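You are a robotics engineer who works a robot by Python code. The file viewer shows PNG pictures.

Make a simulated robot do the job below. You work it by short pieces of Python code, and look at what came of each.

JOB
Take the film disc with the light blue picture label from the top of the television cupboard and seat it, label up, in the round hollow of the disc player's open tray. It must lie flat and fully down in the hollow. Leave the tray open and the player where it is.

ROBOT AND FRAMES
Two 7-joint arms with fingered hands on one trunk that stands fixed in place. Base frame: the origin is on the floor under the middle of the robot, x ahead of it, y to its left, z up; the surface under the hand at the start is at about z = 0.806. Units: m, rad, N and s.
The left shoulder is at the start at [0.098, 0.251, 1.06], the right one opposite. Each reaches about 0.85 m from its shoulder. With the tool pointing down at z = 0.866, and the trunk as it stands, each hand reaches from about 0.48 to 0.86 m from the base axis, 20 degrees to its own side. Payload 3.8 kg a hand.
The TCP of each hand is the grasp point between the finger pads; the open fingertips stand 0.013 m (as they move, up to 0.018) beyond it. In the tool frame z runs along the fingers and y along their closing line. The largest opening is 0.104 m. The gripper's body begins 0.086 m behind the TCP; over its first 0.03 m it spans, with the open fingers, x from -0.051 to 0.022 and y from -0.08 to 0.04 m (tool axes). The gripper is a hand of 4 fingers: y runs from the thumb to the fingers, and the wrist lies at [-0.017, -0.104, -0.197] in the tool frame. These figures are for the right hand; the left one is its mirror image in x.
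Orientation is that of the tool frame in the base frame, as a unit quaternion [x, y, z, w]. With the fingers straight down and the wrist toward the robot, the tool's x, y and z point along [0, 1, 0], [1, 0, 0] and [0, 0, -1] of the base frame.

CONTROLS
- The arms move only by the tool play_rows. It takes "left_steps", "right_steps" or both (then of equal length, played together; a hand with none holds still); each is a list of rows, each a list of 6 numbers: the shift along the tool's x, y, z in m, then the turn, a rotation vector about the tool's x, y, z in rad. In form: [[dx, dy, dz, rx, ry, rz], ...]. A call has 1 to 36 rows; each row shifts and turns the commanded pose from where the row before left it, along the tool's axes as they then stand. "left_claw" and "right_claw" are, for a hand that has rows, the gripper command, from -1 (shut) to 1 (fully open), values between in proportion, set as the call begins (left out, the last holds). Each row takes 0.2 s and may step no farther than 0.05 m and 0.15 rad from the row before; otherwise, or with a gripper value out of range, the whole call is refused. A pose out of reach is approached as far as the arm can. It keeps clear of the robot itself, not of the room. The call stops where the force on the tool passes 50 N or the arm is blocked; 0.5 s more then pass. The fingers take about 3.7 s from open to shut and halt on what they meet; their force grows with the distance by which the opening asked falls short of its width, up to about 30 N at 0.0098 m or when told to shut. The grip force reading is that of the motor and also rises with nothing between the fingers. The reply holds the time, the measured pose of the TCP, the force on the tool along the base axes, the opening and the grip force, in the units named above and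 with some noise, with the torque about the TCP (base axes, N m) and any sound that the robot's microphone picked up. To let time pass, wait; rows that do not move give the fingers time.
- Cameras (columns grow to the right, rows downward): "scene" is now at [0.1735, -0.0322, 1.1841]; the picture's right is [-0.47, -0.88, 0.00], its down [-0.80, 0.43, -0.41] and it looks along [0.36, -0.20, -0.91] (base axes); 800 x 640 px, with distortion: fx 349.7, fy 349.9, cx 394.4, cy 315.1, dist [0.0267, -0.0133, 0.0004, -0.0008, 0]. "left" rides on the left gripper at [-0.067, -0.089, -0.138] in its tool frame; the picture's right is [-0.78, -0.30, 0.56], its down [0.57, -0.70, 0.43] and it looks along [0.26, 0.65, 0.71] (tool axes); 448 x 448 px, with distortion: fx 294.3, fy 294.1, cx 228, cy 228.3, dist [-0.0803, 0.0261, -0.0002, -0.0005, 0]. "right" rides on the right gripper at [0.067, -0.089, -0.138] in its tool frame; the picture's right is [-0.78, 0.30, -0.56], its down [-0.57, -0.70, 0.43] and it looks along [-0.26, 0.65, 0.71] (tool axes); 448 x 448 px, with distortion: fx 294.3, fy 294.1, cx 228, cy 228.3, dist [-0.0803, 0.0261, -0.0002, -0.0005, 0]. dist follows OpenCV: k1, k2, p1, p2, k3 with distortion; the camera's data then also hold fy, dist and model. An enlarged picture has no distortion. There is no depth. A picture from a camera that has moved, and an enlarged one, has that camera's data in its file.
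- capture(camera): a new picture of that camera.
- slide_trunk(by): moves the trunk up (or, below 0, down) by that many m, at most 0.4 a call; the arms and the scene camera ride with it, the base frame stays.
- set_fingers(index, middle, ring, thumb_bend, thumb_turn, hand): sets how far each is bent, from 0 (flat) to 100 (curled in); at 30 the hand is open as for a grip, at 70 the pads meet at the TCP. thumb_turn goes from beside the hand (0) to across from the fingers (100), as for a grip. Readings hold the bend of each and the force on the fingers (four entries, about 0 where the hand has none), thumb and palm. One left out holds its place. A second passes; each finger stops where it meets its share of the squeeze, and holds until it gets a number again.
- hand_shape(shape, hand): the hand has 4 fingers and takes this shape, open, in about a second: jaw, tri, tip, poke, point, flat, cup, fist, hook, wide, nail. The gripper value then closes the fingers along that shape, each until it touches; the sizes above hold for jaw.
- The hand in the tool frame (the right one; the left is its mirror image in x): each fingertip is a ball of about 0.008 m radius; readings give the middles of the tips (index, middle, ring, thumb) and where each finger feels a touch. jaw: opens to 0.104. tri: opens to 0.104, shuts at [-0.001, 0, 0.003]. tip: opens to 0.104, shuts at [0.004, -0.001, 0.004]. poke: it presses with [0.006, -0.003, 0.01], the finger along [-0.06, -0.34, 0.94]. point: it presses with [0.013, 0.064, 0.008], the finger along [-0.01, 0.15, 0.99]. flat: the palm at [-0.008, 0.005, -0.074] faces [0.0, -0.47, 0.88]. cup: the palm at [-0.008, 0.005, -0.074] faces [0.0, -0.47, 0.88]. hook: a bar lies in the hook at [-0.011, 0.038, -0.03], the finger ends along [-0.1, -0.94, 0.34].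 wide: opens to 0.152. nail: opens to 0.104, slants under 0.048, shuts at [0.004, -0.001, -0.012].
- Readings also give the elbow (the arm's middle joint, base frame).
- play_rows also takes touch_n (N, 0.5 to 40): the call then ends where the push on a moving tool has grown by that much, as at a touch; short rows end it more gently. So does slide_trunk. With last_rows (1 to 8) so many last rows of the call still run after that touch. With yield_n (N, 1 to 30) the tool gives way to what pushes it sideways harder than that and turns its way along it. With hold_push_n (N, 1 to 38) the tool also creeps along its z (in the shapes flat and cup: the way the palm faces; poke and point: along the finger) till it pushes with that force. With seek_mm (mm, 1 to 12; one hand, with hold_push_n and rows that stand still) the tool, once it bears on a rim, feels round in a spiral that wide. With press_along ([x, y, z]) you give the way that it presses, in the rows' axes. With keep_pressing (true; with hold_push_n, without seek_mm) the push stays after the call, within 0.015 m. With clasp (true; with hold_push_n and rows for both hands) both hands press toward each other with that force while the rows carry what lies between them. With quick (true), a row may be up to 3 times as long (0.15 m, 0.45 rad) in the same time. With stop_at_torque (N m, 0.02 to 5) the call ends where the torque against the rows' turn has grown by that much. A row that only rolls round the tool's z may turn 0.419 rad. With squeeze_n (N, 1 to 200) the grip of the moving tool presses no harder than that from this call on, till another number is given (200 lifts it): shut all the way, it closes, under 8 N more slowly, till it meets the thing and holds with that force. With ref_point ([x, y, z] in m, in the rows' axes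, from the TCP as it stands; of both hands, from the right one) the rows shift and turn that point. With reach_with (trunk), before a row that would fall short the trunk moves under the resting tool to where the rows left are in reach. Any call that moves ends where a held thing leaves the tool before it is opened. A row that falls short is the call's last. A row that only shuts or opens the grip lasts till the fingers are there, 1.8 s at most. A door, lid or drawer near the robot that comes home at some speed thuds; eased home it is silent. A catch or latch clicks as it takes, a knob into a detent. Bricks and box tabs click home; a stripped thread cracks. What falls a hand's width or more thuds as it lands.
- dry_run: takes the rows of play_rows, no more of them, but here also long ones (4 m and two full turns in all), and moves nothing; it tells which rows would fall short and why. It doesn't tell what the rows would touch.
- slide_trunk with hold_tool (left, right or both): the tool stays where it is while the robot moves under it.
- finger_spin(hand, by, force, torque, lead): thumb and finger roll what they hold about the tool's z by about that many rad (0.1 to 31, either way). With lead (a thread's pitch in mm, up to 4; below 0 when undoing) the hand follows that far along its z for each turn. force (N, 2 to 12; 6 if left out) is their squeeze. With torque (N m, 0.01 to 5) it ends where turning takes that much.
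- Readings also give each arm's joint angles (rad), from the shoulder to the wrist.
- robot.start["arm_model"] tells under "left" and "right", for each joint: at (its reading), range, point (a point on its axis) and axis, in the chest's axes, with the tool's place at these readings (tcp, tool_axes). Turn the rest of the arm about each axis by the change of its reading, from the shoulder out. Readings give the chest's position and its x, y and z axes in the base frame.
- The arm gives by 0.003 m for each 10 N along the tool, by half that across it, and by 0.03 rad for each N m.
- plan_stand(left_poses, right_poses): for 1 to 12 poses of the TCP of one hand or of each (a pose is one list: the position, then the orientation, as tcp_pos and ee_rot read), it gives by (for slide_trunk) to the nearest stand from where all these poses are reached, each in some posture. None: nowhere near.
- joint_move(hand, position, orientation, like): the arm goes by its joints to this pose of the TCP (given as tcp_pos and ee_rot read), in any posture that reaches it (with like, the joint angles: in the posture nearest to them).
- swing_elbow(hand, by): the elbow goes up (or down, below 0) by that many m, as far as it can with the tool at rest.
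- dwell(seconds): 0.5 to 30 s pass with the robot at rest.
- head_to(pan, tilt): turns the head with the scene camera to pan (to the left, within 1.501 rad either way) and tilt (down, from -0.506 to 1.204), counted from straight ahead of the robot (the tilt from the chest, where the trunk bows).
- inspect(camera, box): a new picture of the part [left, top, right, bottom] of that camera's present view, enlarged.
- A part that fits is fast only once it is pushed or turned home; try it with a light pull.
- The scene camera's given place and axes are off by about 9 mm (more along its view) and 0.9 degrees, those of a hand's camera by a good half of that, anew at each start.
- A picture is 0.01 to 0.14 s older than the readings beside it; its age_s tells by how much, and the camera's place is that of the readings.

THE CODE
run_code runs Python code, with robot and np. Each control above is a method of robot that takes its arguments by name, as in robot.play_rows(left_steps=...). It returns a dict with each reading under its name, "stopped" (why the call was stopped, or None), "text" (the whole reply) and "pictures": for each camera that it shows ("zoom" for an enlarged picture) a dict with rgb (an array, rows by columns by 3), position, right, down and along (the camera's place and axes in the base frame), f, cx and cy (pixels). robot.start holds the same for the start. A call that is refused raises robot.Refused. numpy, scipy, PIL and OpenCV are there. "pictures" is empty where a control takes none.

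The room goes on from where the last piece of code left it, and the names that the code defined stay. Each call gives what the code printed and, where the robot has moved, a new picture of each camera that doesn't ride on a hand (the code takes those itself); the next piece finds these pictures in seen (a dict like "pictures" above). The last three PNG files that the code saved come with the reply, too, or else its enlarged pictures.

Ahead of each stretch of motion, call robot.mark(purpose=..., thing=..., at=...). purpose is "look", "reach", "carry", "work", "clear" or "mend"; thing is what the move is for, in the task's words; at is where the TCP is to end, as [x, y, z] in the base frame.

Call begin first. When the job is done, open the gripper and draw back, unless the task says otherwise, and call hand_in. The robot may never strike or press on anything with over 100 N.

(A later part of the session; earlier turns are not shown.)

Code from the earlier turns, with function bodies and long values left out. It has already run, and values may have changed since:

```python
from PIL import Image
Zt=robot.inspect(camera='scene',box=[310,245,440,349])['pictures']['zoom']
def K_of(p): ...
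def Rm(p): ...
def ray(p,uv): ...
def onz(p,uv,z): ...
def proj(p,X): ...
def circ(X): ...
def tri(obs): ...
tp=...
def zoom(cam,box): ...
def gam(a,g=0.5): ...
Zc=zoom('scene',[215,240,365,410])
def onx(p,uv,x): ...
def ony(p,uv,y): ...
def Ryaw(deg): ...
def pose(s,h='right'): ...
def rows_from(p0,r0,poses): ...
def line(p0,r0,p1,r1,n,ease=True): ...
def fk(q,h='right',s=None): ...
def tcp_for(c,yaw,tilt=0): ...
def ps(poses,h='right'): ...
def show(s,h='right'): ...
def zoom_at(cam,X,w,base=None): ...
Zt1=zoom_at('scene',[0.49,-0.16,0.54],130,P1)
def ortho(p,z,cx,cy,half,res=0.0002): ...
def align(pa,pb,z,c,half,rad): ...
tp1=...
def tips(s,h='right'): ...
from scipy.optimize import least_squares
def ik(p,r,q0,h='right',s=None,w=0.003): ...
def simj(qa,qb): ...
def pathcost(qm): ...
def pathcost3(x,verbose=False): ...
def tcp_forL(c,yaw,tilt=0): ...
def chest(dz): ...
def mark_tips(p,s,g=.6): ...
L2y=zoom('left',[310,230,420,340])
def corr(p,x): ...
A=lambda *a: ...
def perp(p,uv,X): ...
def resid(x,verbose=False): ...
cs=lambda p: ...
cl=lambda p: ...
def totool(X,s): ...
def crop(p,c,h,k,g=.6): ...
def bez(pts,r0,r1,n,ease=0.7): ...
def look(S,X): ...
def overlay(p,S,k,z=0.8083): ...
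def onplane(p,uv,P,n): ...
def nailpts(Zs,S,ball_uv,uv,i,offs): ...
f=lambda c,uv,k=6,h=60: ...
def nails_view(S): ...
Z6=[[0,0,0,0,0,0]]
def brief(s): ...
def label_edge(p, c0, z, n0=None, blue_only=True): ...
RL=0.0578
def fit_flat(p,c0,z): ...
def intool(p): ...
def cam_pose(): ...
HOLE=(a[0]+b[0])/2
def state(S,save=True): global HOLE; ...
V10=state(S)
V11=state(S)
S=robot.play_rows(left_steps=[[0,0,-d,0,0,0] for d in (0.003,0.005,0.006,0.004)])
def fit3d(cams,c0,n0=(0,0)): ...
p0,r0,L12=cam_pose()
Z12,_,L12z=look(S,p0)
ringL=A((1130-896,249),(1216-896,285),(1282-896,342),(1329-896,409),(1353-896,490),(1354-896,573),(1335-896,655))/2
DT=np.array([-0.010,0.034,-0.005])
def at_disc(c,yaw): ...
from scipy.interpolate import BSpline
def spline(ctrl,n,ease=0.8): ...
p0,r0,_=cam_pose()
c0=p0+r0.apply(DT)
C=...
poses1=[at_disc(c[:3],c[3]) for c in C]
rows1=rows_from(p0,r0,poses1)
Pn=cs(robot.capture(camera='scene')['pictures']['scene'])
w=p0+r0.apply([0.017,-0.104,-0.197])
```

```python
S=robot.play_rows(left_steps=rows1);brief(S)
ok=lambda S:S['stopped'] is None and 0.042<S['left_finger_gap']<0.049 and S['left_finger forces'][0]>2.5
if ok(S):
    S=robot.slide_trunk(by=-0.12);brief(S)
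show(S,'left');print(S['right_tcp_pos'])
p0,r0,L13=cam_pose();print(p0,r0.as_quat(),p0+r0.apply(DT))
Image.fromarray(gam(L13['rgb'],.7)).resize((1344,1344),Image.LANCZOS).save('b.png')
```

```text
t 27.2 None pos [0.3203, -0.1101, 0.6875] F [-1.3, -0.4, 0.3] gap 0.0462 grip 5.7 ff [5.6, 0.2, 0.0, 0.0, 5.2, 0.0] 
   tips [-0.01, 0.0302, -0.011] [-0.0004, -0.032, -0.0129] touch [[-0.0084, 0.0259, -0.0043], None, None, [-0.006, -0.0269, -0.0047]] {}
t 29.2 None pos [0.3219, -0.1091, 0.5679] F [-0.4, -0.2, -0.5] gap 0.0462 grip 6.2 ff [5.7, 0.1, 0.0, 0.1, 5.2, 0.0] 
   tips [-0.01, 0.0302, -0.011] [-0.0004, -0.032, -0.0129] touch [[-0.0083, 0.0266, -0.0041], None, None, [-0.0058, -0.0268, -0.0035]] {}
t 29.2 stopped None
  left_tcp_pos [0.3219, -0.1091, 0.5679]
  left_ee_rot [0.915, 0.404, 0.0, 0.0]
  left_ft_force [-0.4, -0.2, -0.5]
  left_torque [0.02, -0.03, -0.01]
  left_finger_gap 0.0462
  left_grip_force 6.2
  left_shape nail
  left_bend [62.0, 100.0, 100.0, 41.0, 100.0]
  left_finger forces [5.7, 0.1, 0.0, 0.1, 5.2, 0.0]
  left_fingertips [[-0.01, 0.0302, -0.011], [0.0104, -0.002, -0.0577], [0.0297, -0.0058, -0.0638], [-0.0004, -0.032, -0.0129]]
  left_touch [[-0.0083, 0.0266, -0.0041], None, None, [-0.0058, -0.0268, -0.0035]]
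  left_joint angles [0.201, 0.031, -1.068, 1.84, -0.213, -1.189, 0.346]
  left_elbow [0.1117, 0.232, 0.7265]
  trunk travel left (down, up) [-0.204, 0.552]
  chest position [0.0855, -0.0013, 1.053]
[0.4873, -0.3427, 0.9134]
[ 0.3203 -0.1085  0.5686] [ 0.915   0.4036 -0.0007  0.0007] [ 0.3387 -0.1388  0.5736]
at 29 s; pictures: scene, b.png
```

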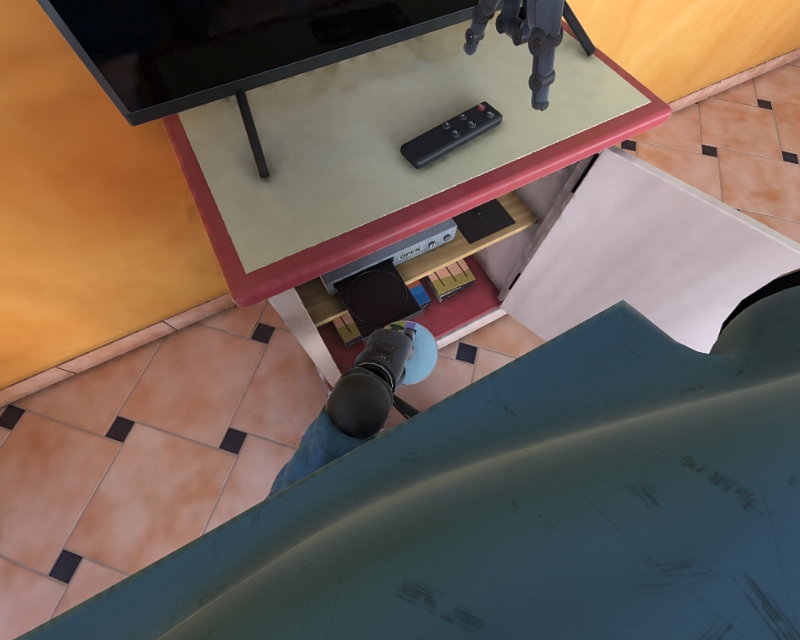

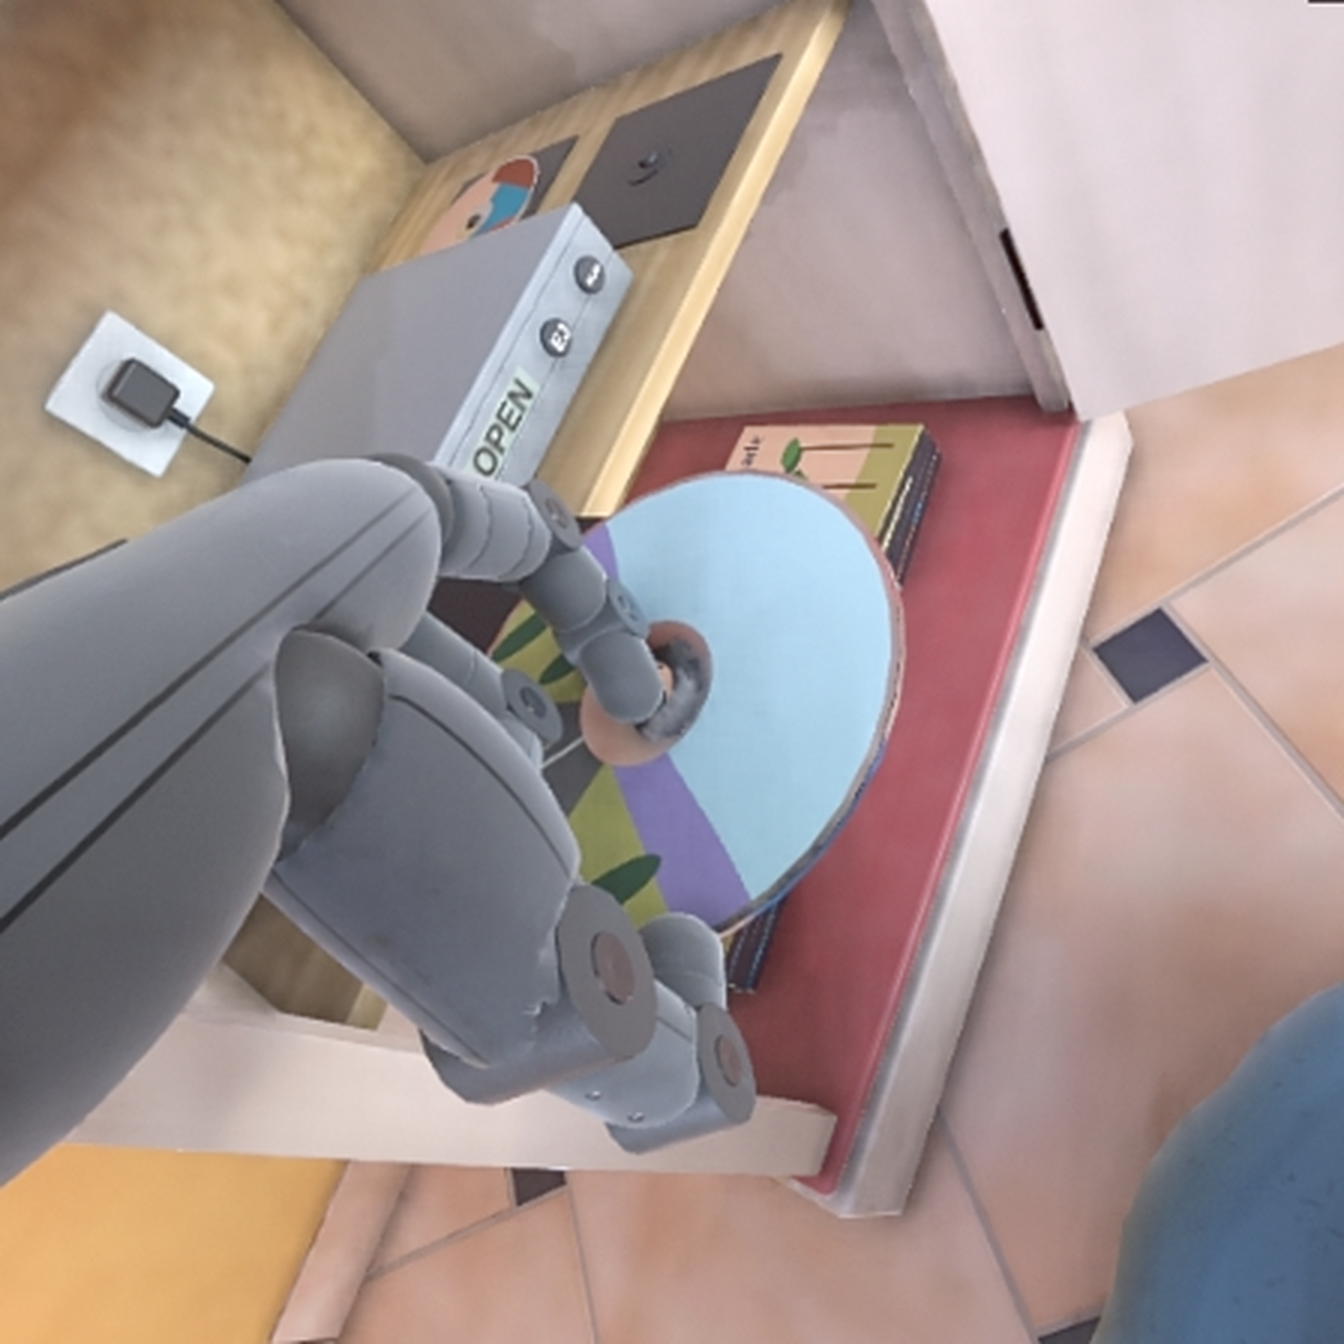

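```python
Zt2=cs(zoom('scene',[310,245,440,349]));Zp2=cs(zoom('scene',[360,205,470,293]));Lp=cl(zoom('left',[120,60,260,215]))
Image.fromarray(np.hstack([gam(Zt2['rgb'],.5),gam(Zp2['rgb'],.6)])).save('a.png')
Image.fromarray(gam(Lp['rgb'],.6)).resize((1344,1344),Image.LANCZOS).save('b.png')
```

```text
at 29 s; pictures: a.png, b.png
```

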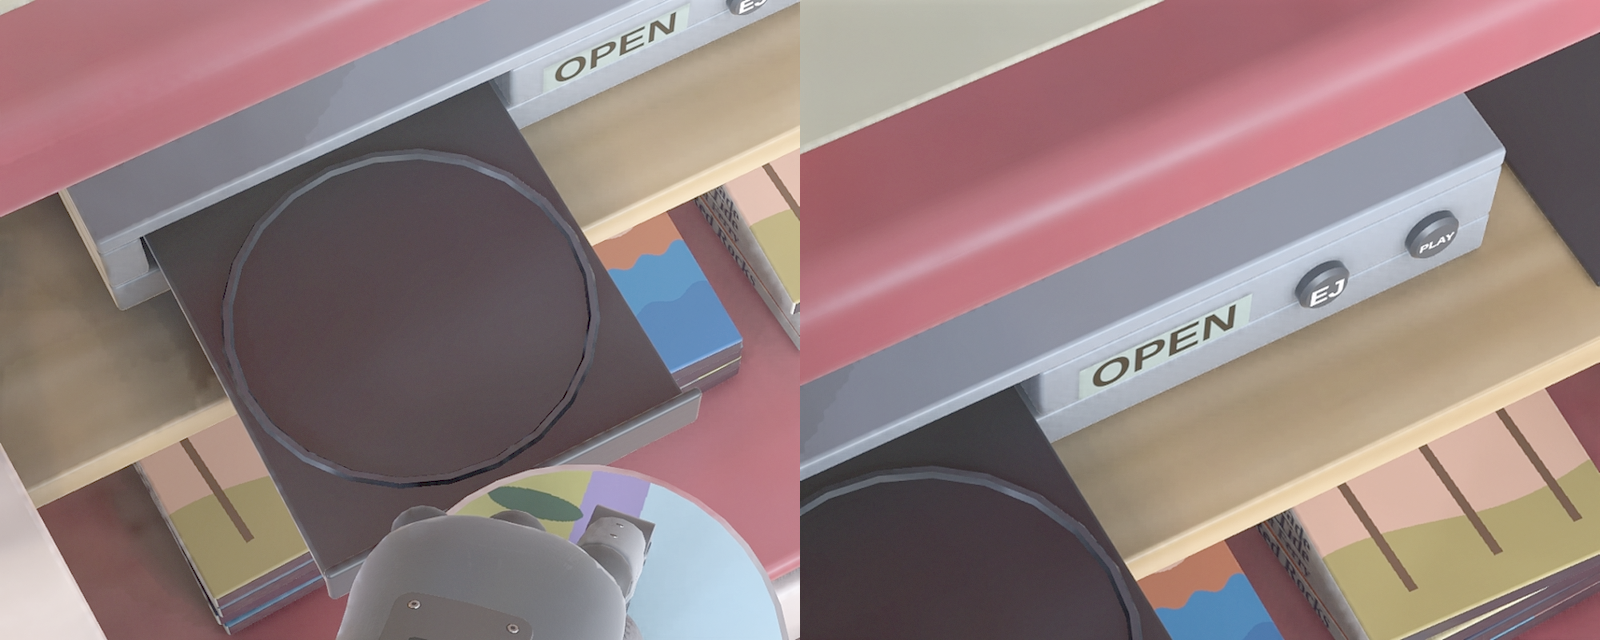

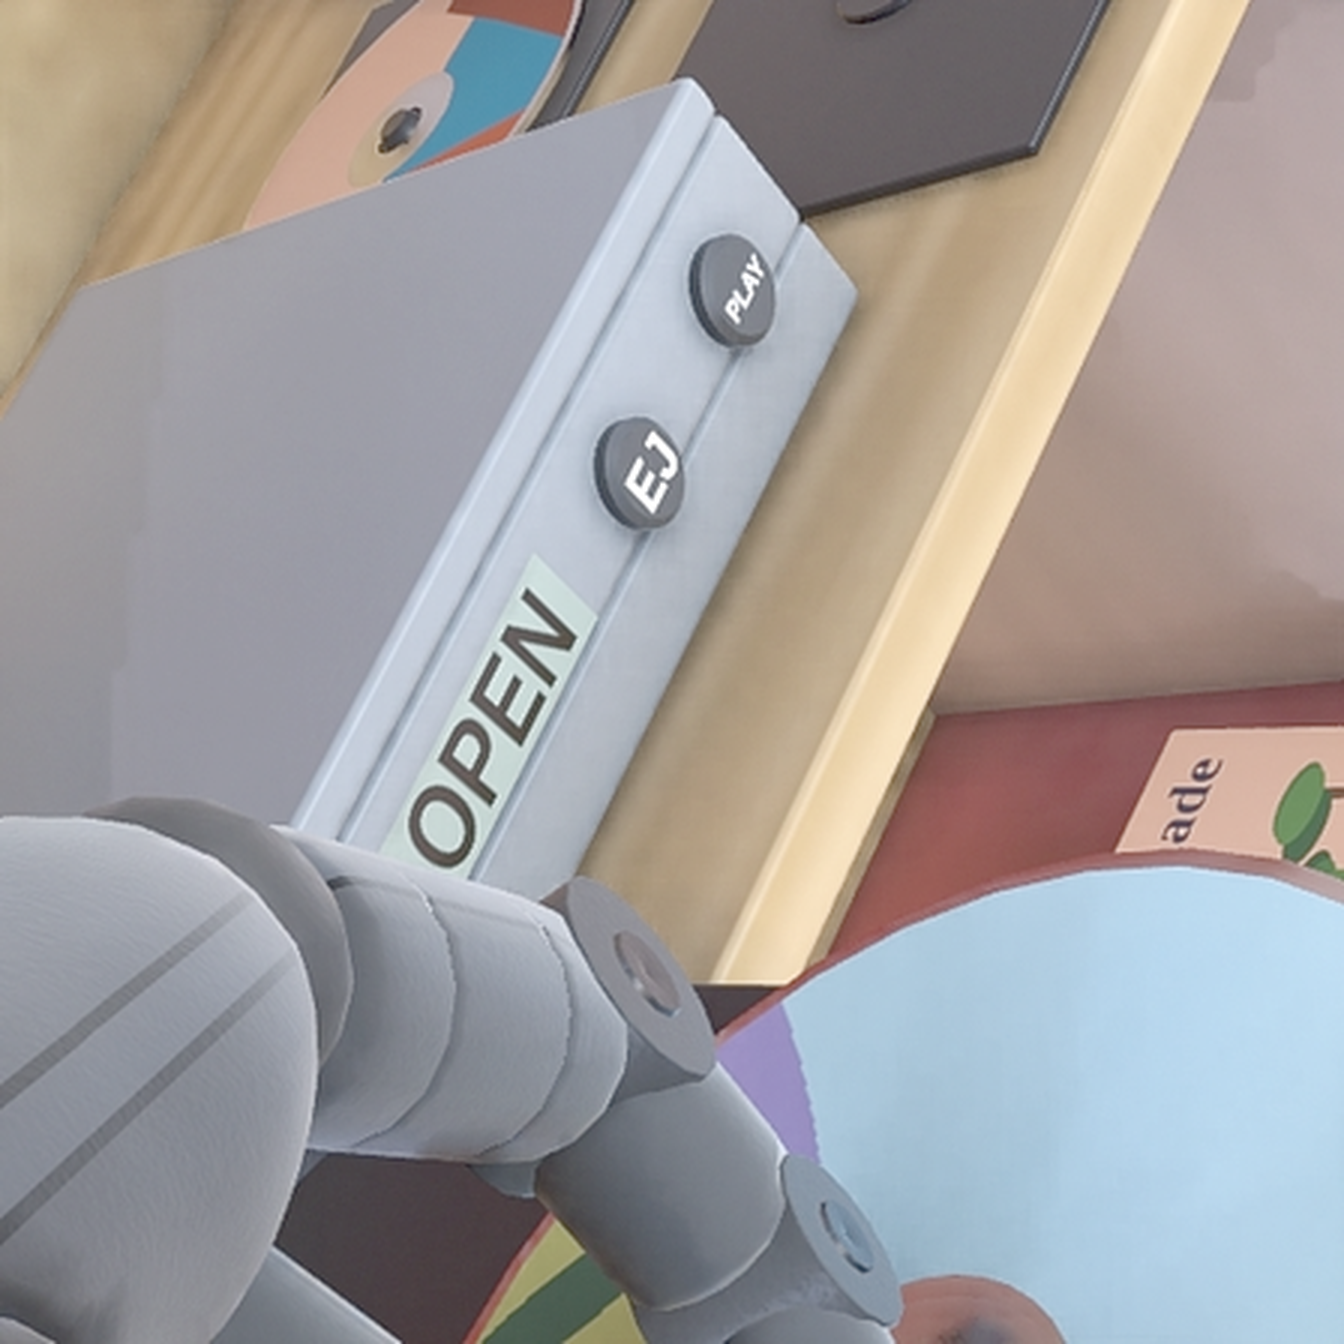

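```python
for n,a,b in (('O',(1111-800,371),(443,828)),('Ntop',(1233-800,305),(526,592)),('PLAY',(1437-800,243),(746,289)),('corner',(1503-800,150),(688,80))):
    print(n,tri([(Zp2,a),(Lp,A(*b)/3)]))
tp2=[(222,318),(254,219),(330,164),(415,149),(505,170),(576,228),(600,303),(577,395),(495,465),(400,485),(302,466),(240,398)]
for z in (0.51,0.515,0.52,0.525):
    print(z,'edge',onz(Zt2,[(522,130),(660,360)],z)[:,:2].ravel(),onz(Lp,A((700,985),(778,986))/3,z)[:,:2].ravel(),'left',onz(Zt2,[(160,265),(300,525)],z)[:,1],circ(onz(Zt2,tp2,z))[:2])
TR=np.array([0.485,-0.158,0.52])
c0=p0+r0.apply(DT)
for yaw in (-15,-20,-25):
    C=spline([[*c0,-42],[0.40,-0.148,0.556,yaw-10],[0.47,-0.157,0.546,yaw],[TR[0],TR[1],0.539,yaw]],9)
    poses2=[at_disc(c[:3],c[3]) for c in C]
    print(yaw,robot.dry_run(left_steps=rows_from(p0,r0,poses2+[at_disc(TR+[0.005,-0.005,-0.008],yaw)]))['text'].split('\n')[0])
    q=np.array(S['left_joint angles'])
    for p,r in poses2: q,e=ik(p,r,q,'left',S)
    print(q,fk(q,'left',S)[2][3:])
```

```text
O (array([ 0.5477, -0.2523,  0.5152]), [np.float64(0.0016919291986498277), np.float64(0.001691929198649879)])
Ntop (array([ 0.5479, -0.2946,  0.5214]), [np.float64(0.0015964805029000779), np.float64(0.0015964805029001754)])
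PLAY (array([ 0.543 , -0.3657,  0.5138]), [np.float64(0.001774773764638765), np.float64(0.0017747737646388363)])
corner (array([ 0.5499, -0.3896,  0.5376]), [np.float64(0.0017108943205993738), np.float64(0.0017108943205992736)])
0.51 edge [ 0.5354 -0.2279  0.4333 -0.2265] [ 0.4741 -0.2248  0.458  -0.2248] left [-0.0914 -0.0923] (array([ 0.4895, -0.1596]), np.float64(0.06520504165379333))
0.515 edge [ 0.5327 -0.2264  0.4314 -0.225 ] [ 0.4673 -0.2215  0.4516 -0.2216] left [-0.091  -0.0918] (array([ 0.4871, -0.1586]), np.float64(0.06471157896394891))
0.52 edge [ 0.53   -0.2249  0.4295 -0.2235] [ 0.4606 -0.2183  0.4452 -0.2183] left [-0.0905 -0.0913] (array([ 0.4848, -0.1576]), np.float64(0.06421811627410345))
0.525 edge [ 0.5273 -0.2234  0.4276 -0.222 ] [ 0.4538 -0.215   0.4388 -0.2151] left [-0.09   -0.0908] (array([ 0.4825, -0.1566]), np.float64(0.06372465358425854))
-15 every row is in reach
[ 0.3941 -0.2907 -0.8576  1.2527 -0.4668 -1.0771  0.7324] [[ 0.1722  0.1366  0.7555]
 [ 0.2311  0.0612  0.7274]
 [ 0.3582 -0.0963  0.7305]
 [ 0.3901 -0.1048  0.6866]]
-20 every row is in reach
[ 0.4106 -0.255  -0.867   1.2781 -0.3818 -1.0528  0.6388] [[ 0.1775  0.1473  0.7529]
 [ 0.2373  0.0722  0.7256]
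 [ 0.3641 -0.0855  0.7305]
 [ 0.3951 -0.0968  0.6866]]
-25 every row is in reach
[ 0.432  -0.2205 -0.8777  1.2964 -0.2918 -1.03    0.5464] [[ 0.1843  0.1578  0.7513]
 [ 0.2448  0.083   0.7245]
 [ 0.3709 -0.0752  0.7305]
 [ 0.4008 -0.0892  0.6866]]
at 29 s; pictures: scene
```

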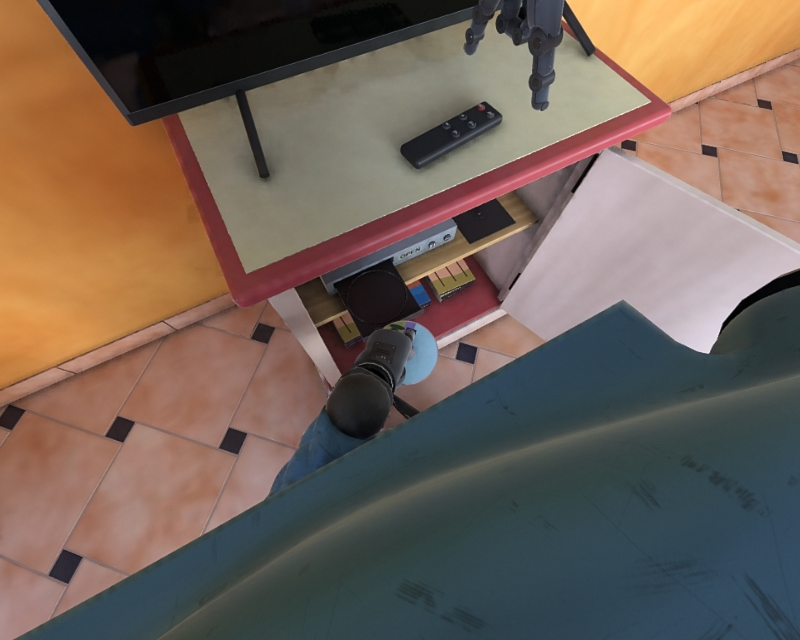

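```python
YT=-20
C=spline([[*c0,-42],[0.40,-0.148,0.558,YT-10],[0.46,-0.156,0.548,YT],[0.477,-0.157,0.536,YT]],9)
poses2=[at_disc(c[:3],c[3]) for c in C]
robot.mark(purpose='carry',thing='film disc with the light blue picture label',at=[float(v) for v in at_disc([0.485,-0.158,0.518],YT)[0]])
S=robot.play_rows(left_steps=rows_from(p0,r0,poses2));brief(S)
p0,r0,L14=cam_pose();print(p0,r0.as_quat(),p0+r0.apply(DT),S['left_elbow'])
L14z=cl(zoom('left',[140,130,350,340]));Z14=cs(zoom('scene',[310,245,440,349]))
Image.fromarray(gam(Z14['rgb'],.5)).resize((1600,1280),Image.LANCZOS).save('a.png')
Image.fromarray(gam(L14z['rgb'],.5)).resize((1344,1344),Image.LANCZOS).save('b.png')
```

```text
t 31.6 None pos [0.4482, -0.1363, 0.5312] F [0.2, -0.3, -0.4] gap 0.0462 grip 6.1 ff [5.7, 0.0, 0.0, 0.0, 5.2, 0.1] 
   tips [-0.01, 0.0302, -0.011] [-0.0004, -0.032, -0.0129] touch [[-0.0089, 0.0255, -0.0035], None, None, [-0.006, -0.0274, -0.0037]] {}
[ 0.447  -0.1354  0.5312] [ 0.8185  0.5745 -0.0006  0.0014] [ 0.4756 -0.1564  0.5363] [0.2359, 0.19, 0.7627]
at 32 s; pictures: scene, a.png, b.png
```

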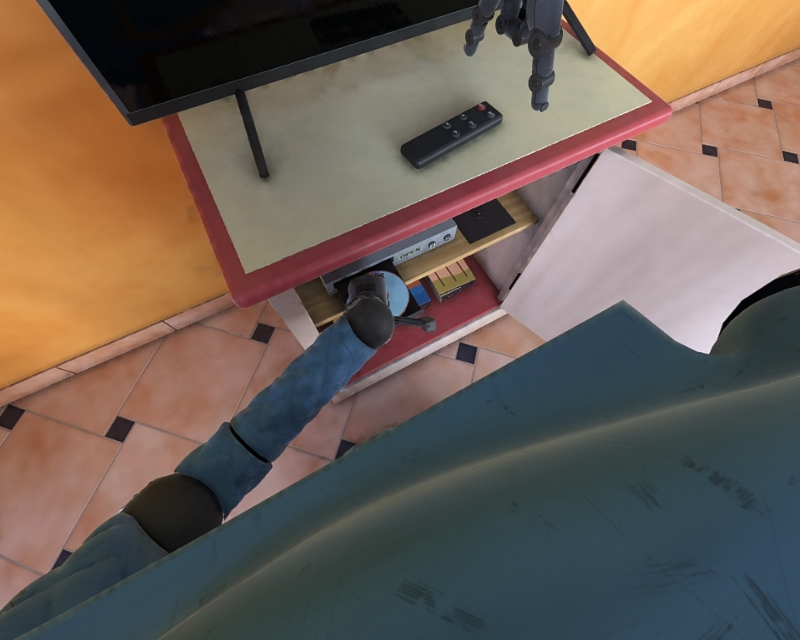

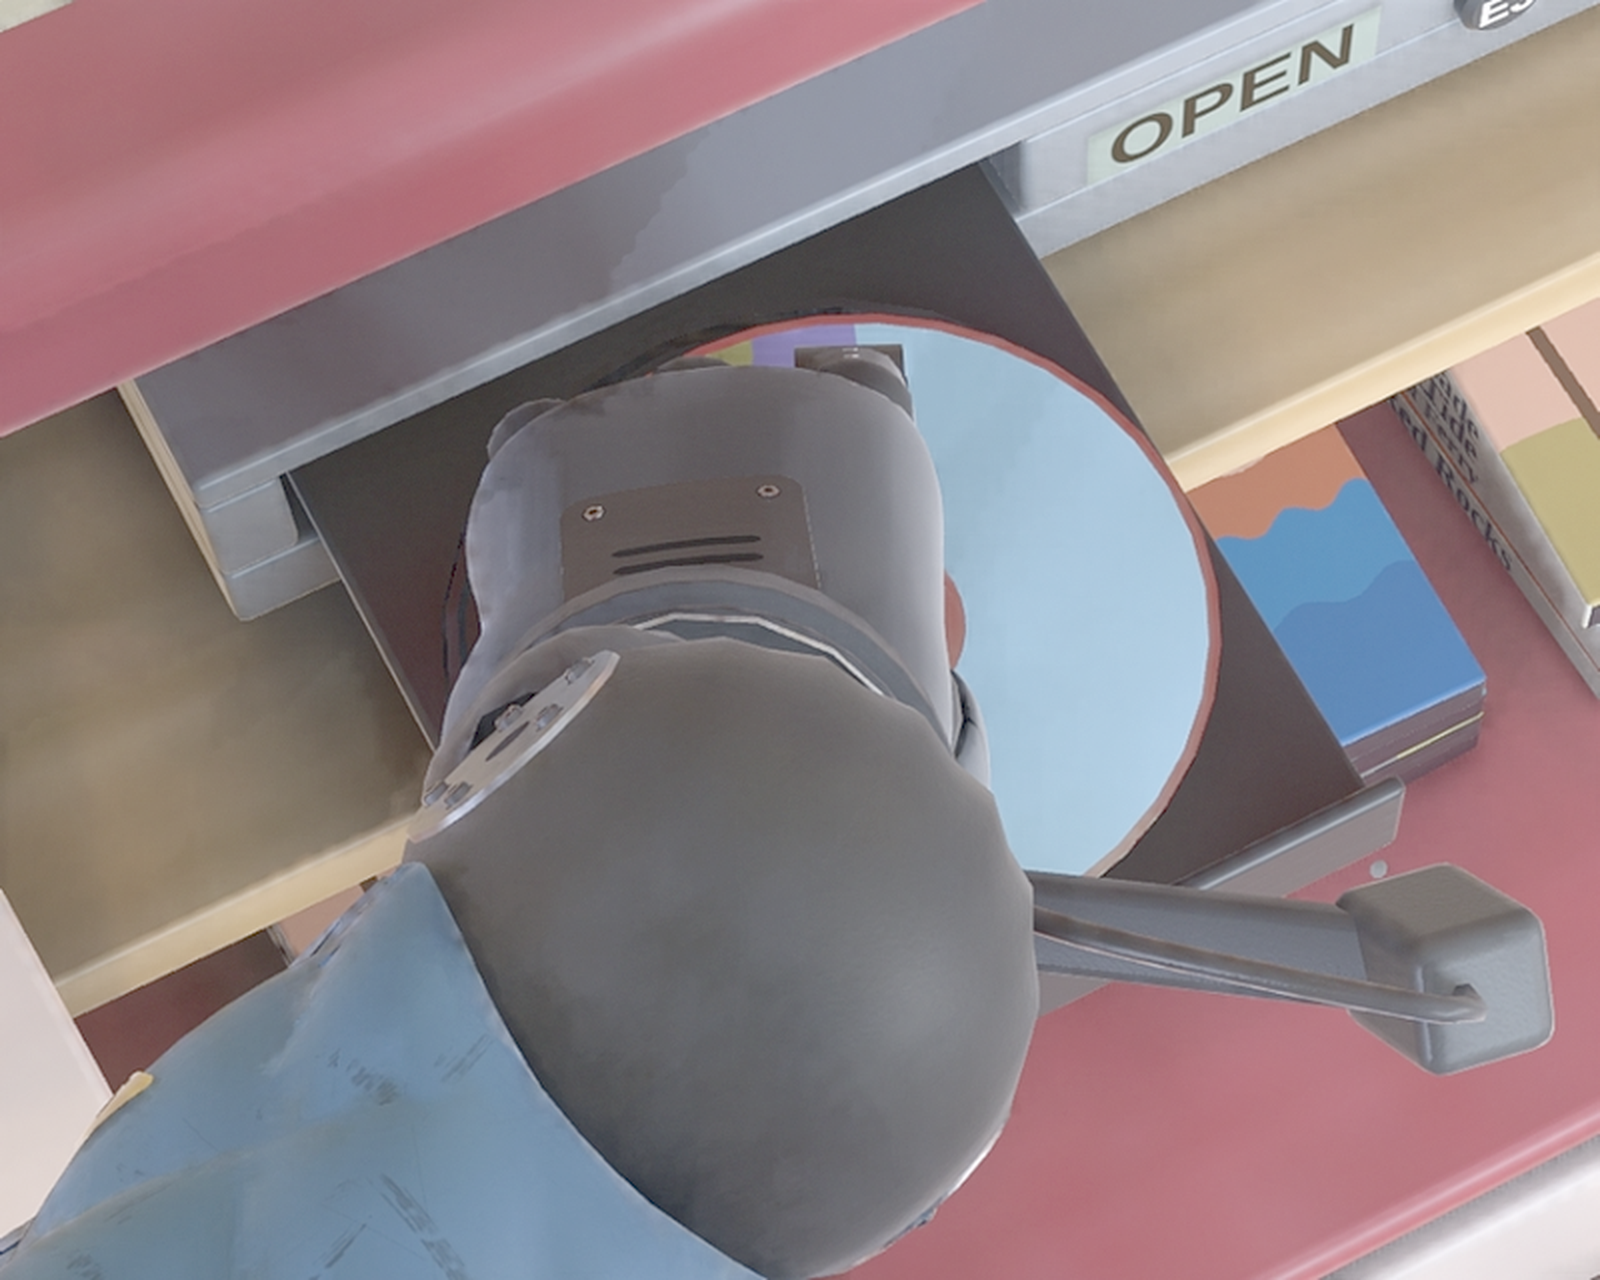

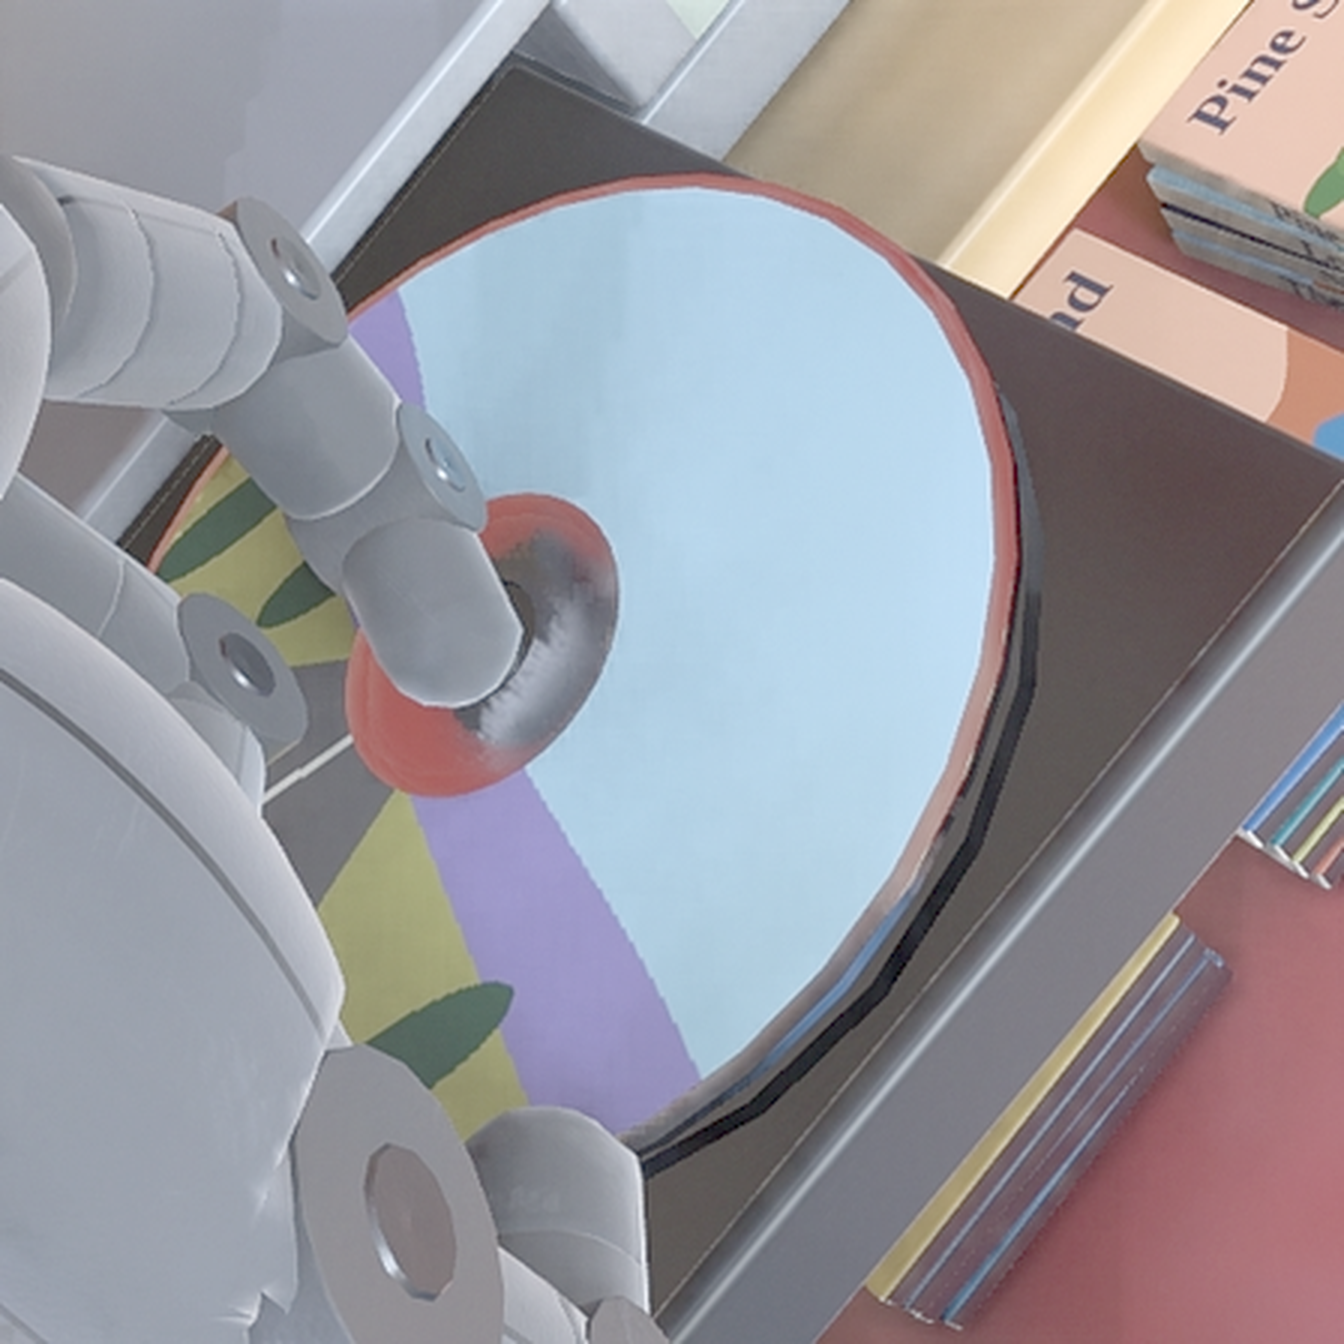

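```python
cd=p0+r0.apply(DT)
ds=fit_flat(Z14,cd,cd[2]);dl=fit_flat(L14z,cd,cd[2]);print(cd,ds,dl)
L14r=cl(zoom('left',[230,180,370,320]))
Image.fromarray(gam(L14r['rgb'],.42)).resize((1344,1344),Image.LANCZOS).save('b.png')
o1=gam(ortho(Zt2,0.516,0.482,-0.158,0.08,0.000125),.42)
Image.fromarray(o1).save('a.png')
for z in (0.51,0.515,0.52):
    print(z,'right edge',onz(L14z,A((650,125),(1330,455))/3,z)[:,:2].ravel(),onz(Z14,A((1045,260),(1340,745))/2,z)[:,:2].ravel())
    print('   ring outer foot',circ(onz(L14z,A((1020,415),(1040,545),(1034,695),(981,855),(890,995),(768,1110),(650,1178))/3,z))[:2])
```

```text
[ 0.4756 -0.1564  0.5363] (array([ 0.4742, -0.1591,  0.5363]), 51, np.float64(7.60660319286191e-05)) (array([ 0.4751, -0.1557,  0.5363]), 67, np.float64(0.00010771658404615247))
0.51 right edge [ 0.541  -0.2241  0.4262 -0.2238] [ 0.5355 -0.2279  0.428  -0.2271]
   ring outer foot (array([ 0.4909, -0.1557]), np.float64(0.06522059053838192))
0.515 right edge [ 0.5346 -0.2223  0.4234 -0.222 ] [ 0.5328 -0.2264  0.4261 -0.2256]
   ring outer foot (array([ 0.4861, -0.1561]), np.float64(0.0632045775104436))
0.52 right edge [ 0.5282 -0.2206  0.4206 -0.2203] [ 0.5301 -0.2249  0.4243 -0.2241]
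   ring outer foot (array([ 0.4813, -0.1564]), np.float64(0.06118856448250634))
at 32 s; pictures: b.png, a.png
```

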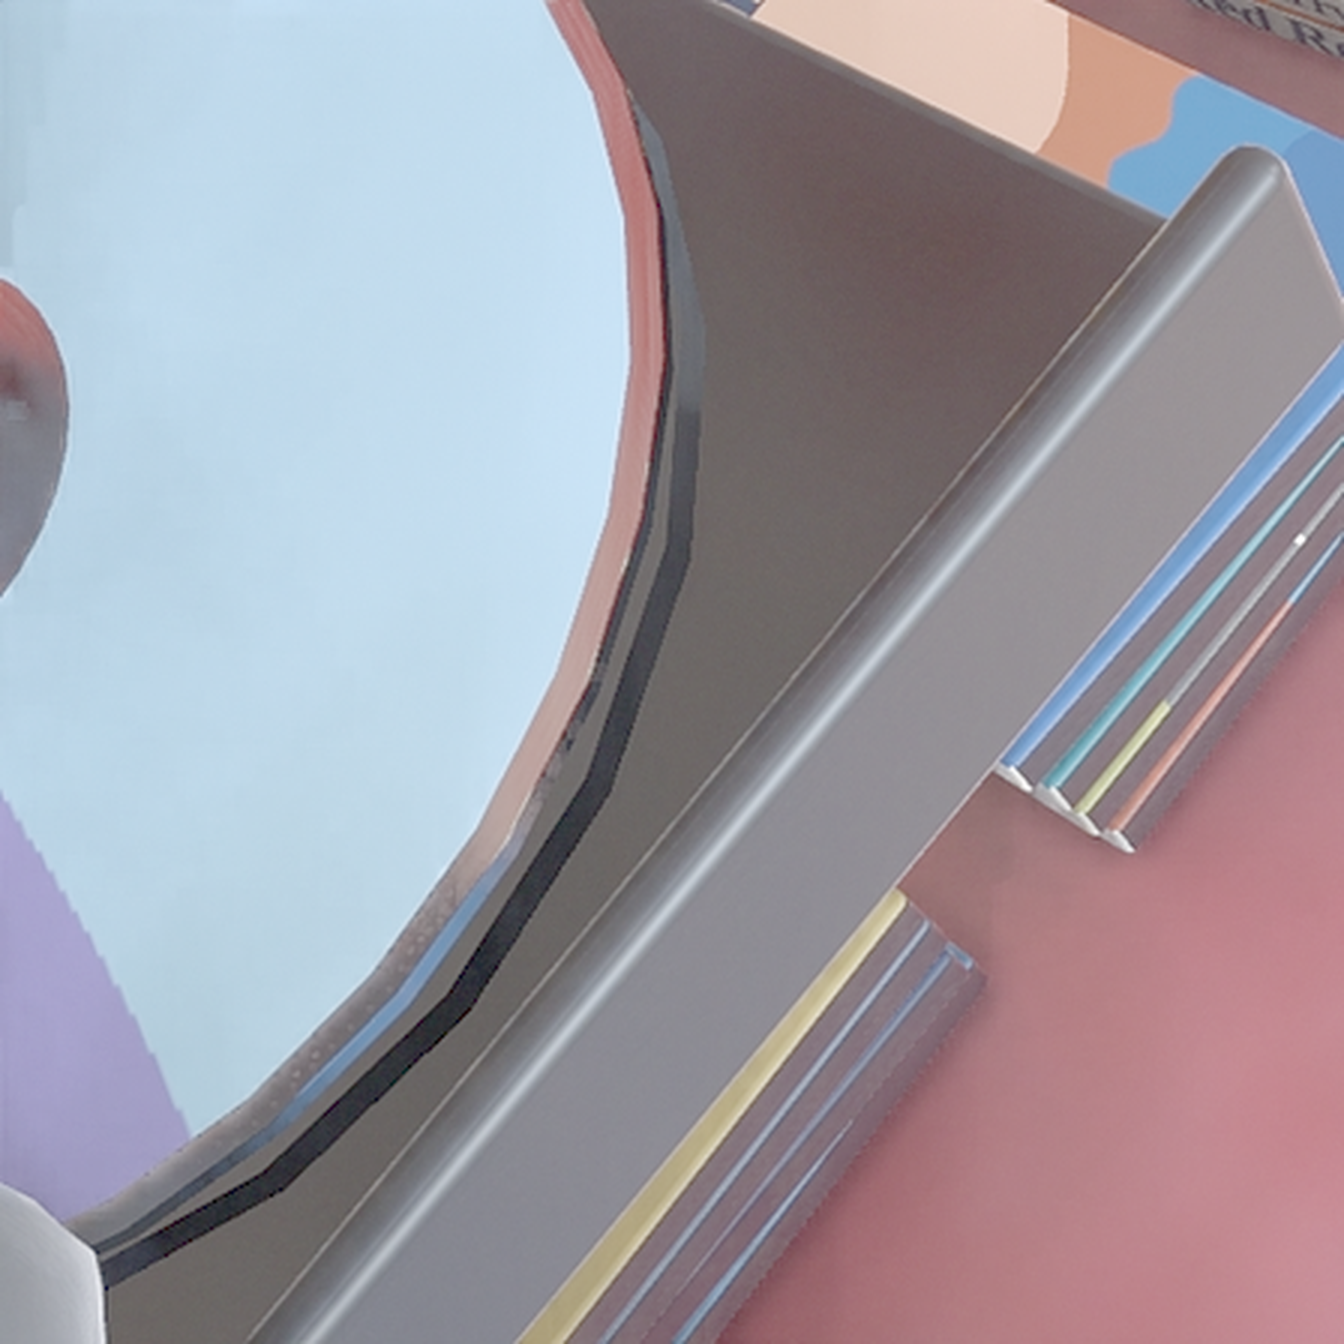

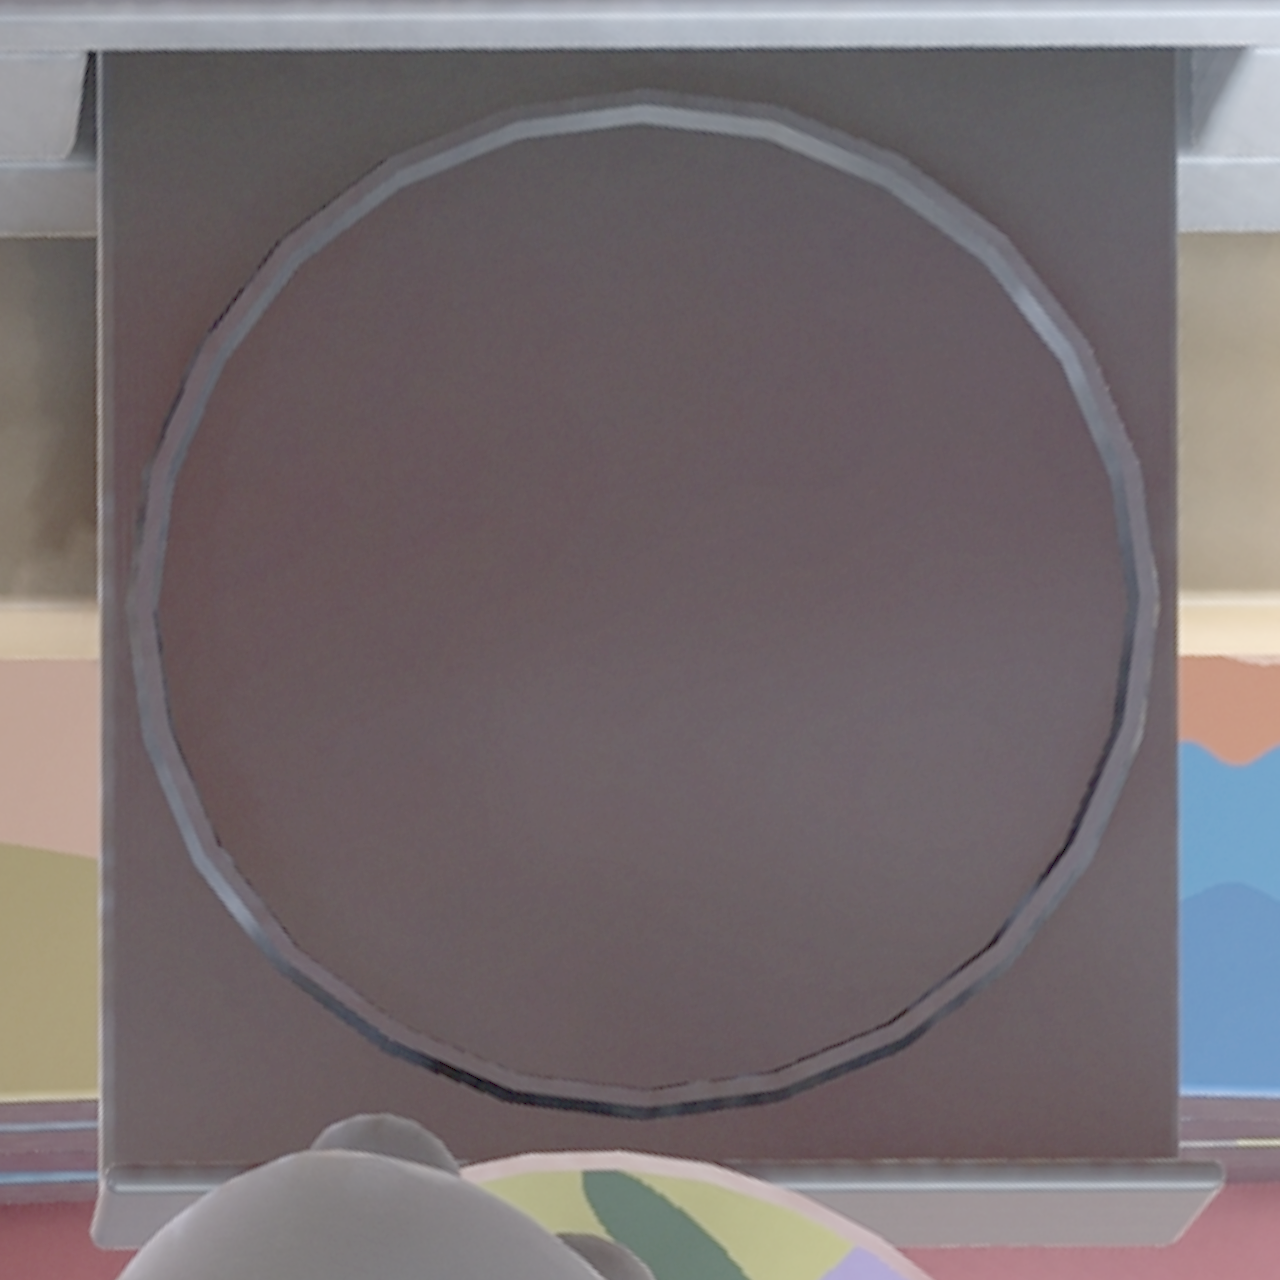

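```python
def fit_poly(p,uv,rad,c0,z0):
    X=onz(p,uv,z0);ang=np.round(np.degrees(np.arctan2(X[:,1]-c0[1],X[:,0]-c0[0]))/15)*15
    def f(x):
        a=np.radians(ang)+x[3];return (proj(p,np.c_[x[0]+rad*np.cos(a),x[1]+rad*np.sin(a),np.full(len(a),x[2])])-uv).ravel()
    o=least_squares(f,[c0[0],c0[1],z0,0],x_scale=[.001,.001,.001,.01]);return o.x,ang,np.abs(o.fun).max()
vf=A((662,138),(707,335),(689,556),(609,791),(469,1011),(281,1191))/3
print(fit_poly(L14r,vf,0.065,(0.49,-0.156),0.511))
vt=A((667,540),(586,775),(448,997),(262,1174))/3
print(fit_poly(L14r,vt,0.064,(0.49,-0.156),0.513))
for z in (0.514,0.517,0.52,0.523):
    print(z,'bezel far top edge hand',onz(L14r,A((1160,225),(255,1335))/3,z)[:,0],'ridge',onz(L14r,A((1268,170),(315,1332))/3,z)[:,:2].ravel(),'scene',onz(Z14,A((1396,783),(1200,887))/2,z)[:,:2].ravel())
for x in (0.548,0.551,0.554,0.557): print(x,onx(L14z,A((632,106),(553,5))/3,x),onx(Z14,A((1028,207),(1022,143))/2,x))
print(tri([(L14z,A(697,38)/3),(Z14,A(1087,184)/2)]))
```

```text
(array([ 0.4896, -0.1556,  0.5121,  0.0047]), array([-120., -135., -150., -165.,  180.,  165.]), np.float64(1.0719302115358147))
(array([ 0.4887, -0.1553,  0.5152,  0.0123]), array([-150., -165.,  180.,  165.]), np.float64(0.5097884275574529))
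0.514 bezel far top edge hand [0.4215 0.4205] ridge [ 0.4183 -0.228   0.4175 -0.1348] scene [ 0.416  -0.2307  0.4147 -0.1924]
0.517 bezel far top edge hand [0.4199 0.4189] ridge [ 0.4167 -0.2268  0.4159 -0.1355] scene [ 0.4149 -0.2298  0.4137 -0.1917]
0.52 bezel far top edge hand [0.4182 0.4173] ridge [ 0.4151 -0.2257  0.4143 -0.1361] scene [ 0.4139 -0.2289  0.4126 -0.1909]
0.523 bezel far top edge hand [0.4166 0.4156] ridge [ 0.4135 -0.2245  0.4128 -0.1367] scene [ 0.4128 -0.228   0.4115 -0.1902]
0.548 [[ 0.548  -0.2257  0.5092]
 [ 0.548  -0.2262  0.5302]] [[ 0.548  -0.2312  0.5075]
 [ 0.548  -0.2298  0.5293]]
0.551 [[ 0.551  -0.2266  0.5069]
 [ 0.551  -0.227   0.5282]] [[ 0.551  -0.2328  0.5021]
 [ 0.551  -0.2314  0.5241]]
0.554 [[ 0.554  -0.2274  0.5046]
 [ 0.554  -0.2278  0.5263]] [[ 0.554  -0.2345  0.4967]
 [ 0.554  -0.233   0.5188]]
0.557 [[ 0.557  -0.2282  0.5023]
 [ 0.557  -0.2287  0.5243]] [[ 0.557  -0.2362  0.4913]
 [ 0.557  -0.2347  0.5136]]
(array([ 0.5464, -0.2406,  0.5093]), [np.float64(0.0016980518796619454), np.float64(0.0016980518796619723)])
at 32 s; pictures: none, as the robot has not moved
```

```python
r1=Ryaw(YT)
poses=bez([p0,p0+[0.005,0.0002,-0.012],p0+[0.0125,0.0003,-0.0152]],r0,r1,5)
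S=robot.play_rows(left_steps=rows_from(p0,r0,poses),touch_n=1.5);brief(S)
def tray_view():
    p0,r0,L=cam_pose();cd=p0+r0.apply(DT)
    Lz=cl(zoom('left',[140,130,350,340]));Zs=cs(zoom('scene',[310,245,440,349]))
    print(p0,r0.as_quat(),cd,fit_flat(Zs,cd,cd[2]),fit_flat(Lz,cd,cd[2]))
    Image.fromarray(gam(Zs['rgb'],.45)).resize((1600,1280),Image.LANCZOS).save('a.png')
    Image.fromarray(gam(Lz['rgb'],.45)).resize((1344,1344),Image.LANCZOS).save('b.png')
    return p0,r0,cd,Lz,Zs
p0,r0,cd,L15z,Z15=tray_view()
```

```text
t 33.3 stopped in row 5 (left hand): the force on the tool changed by as much as was asked; the commanded pose now lies on the row's line, as far along as the tool got pos [0.4595, -0.1355, 0.518] F [0.7, 0.2, 0.6] gap 0.0443 grip 5.7 ff [6.3, 0.0, 0.0, 0.0, 7.2, 0.0] 
   tips [-0.01, 0.0302, -0.011] [-0.0007, -0.0323, -0.0118] touch [[-0.0101, 0.0257, -0.004], None, None, [-0.0063, -0.0314, -0.0048]] {}
[ 0.4584 -0.1346  0.518 ] [ 0.8183  0.5748  0.0001 -0.    ] [ 0.487  -0.1555  0.523 ] (array([ 0.4856, -0.1591,  0.523 ]), 51, np.float64(0.00010147804203795852)) (array([ 0.4867, -0.155 ,  0.523 ]), 67, np.float64(6.400608821278964e-05))
at 33 s; pictures: scene, a.png, b.png
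```

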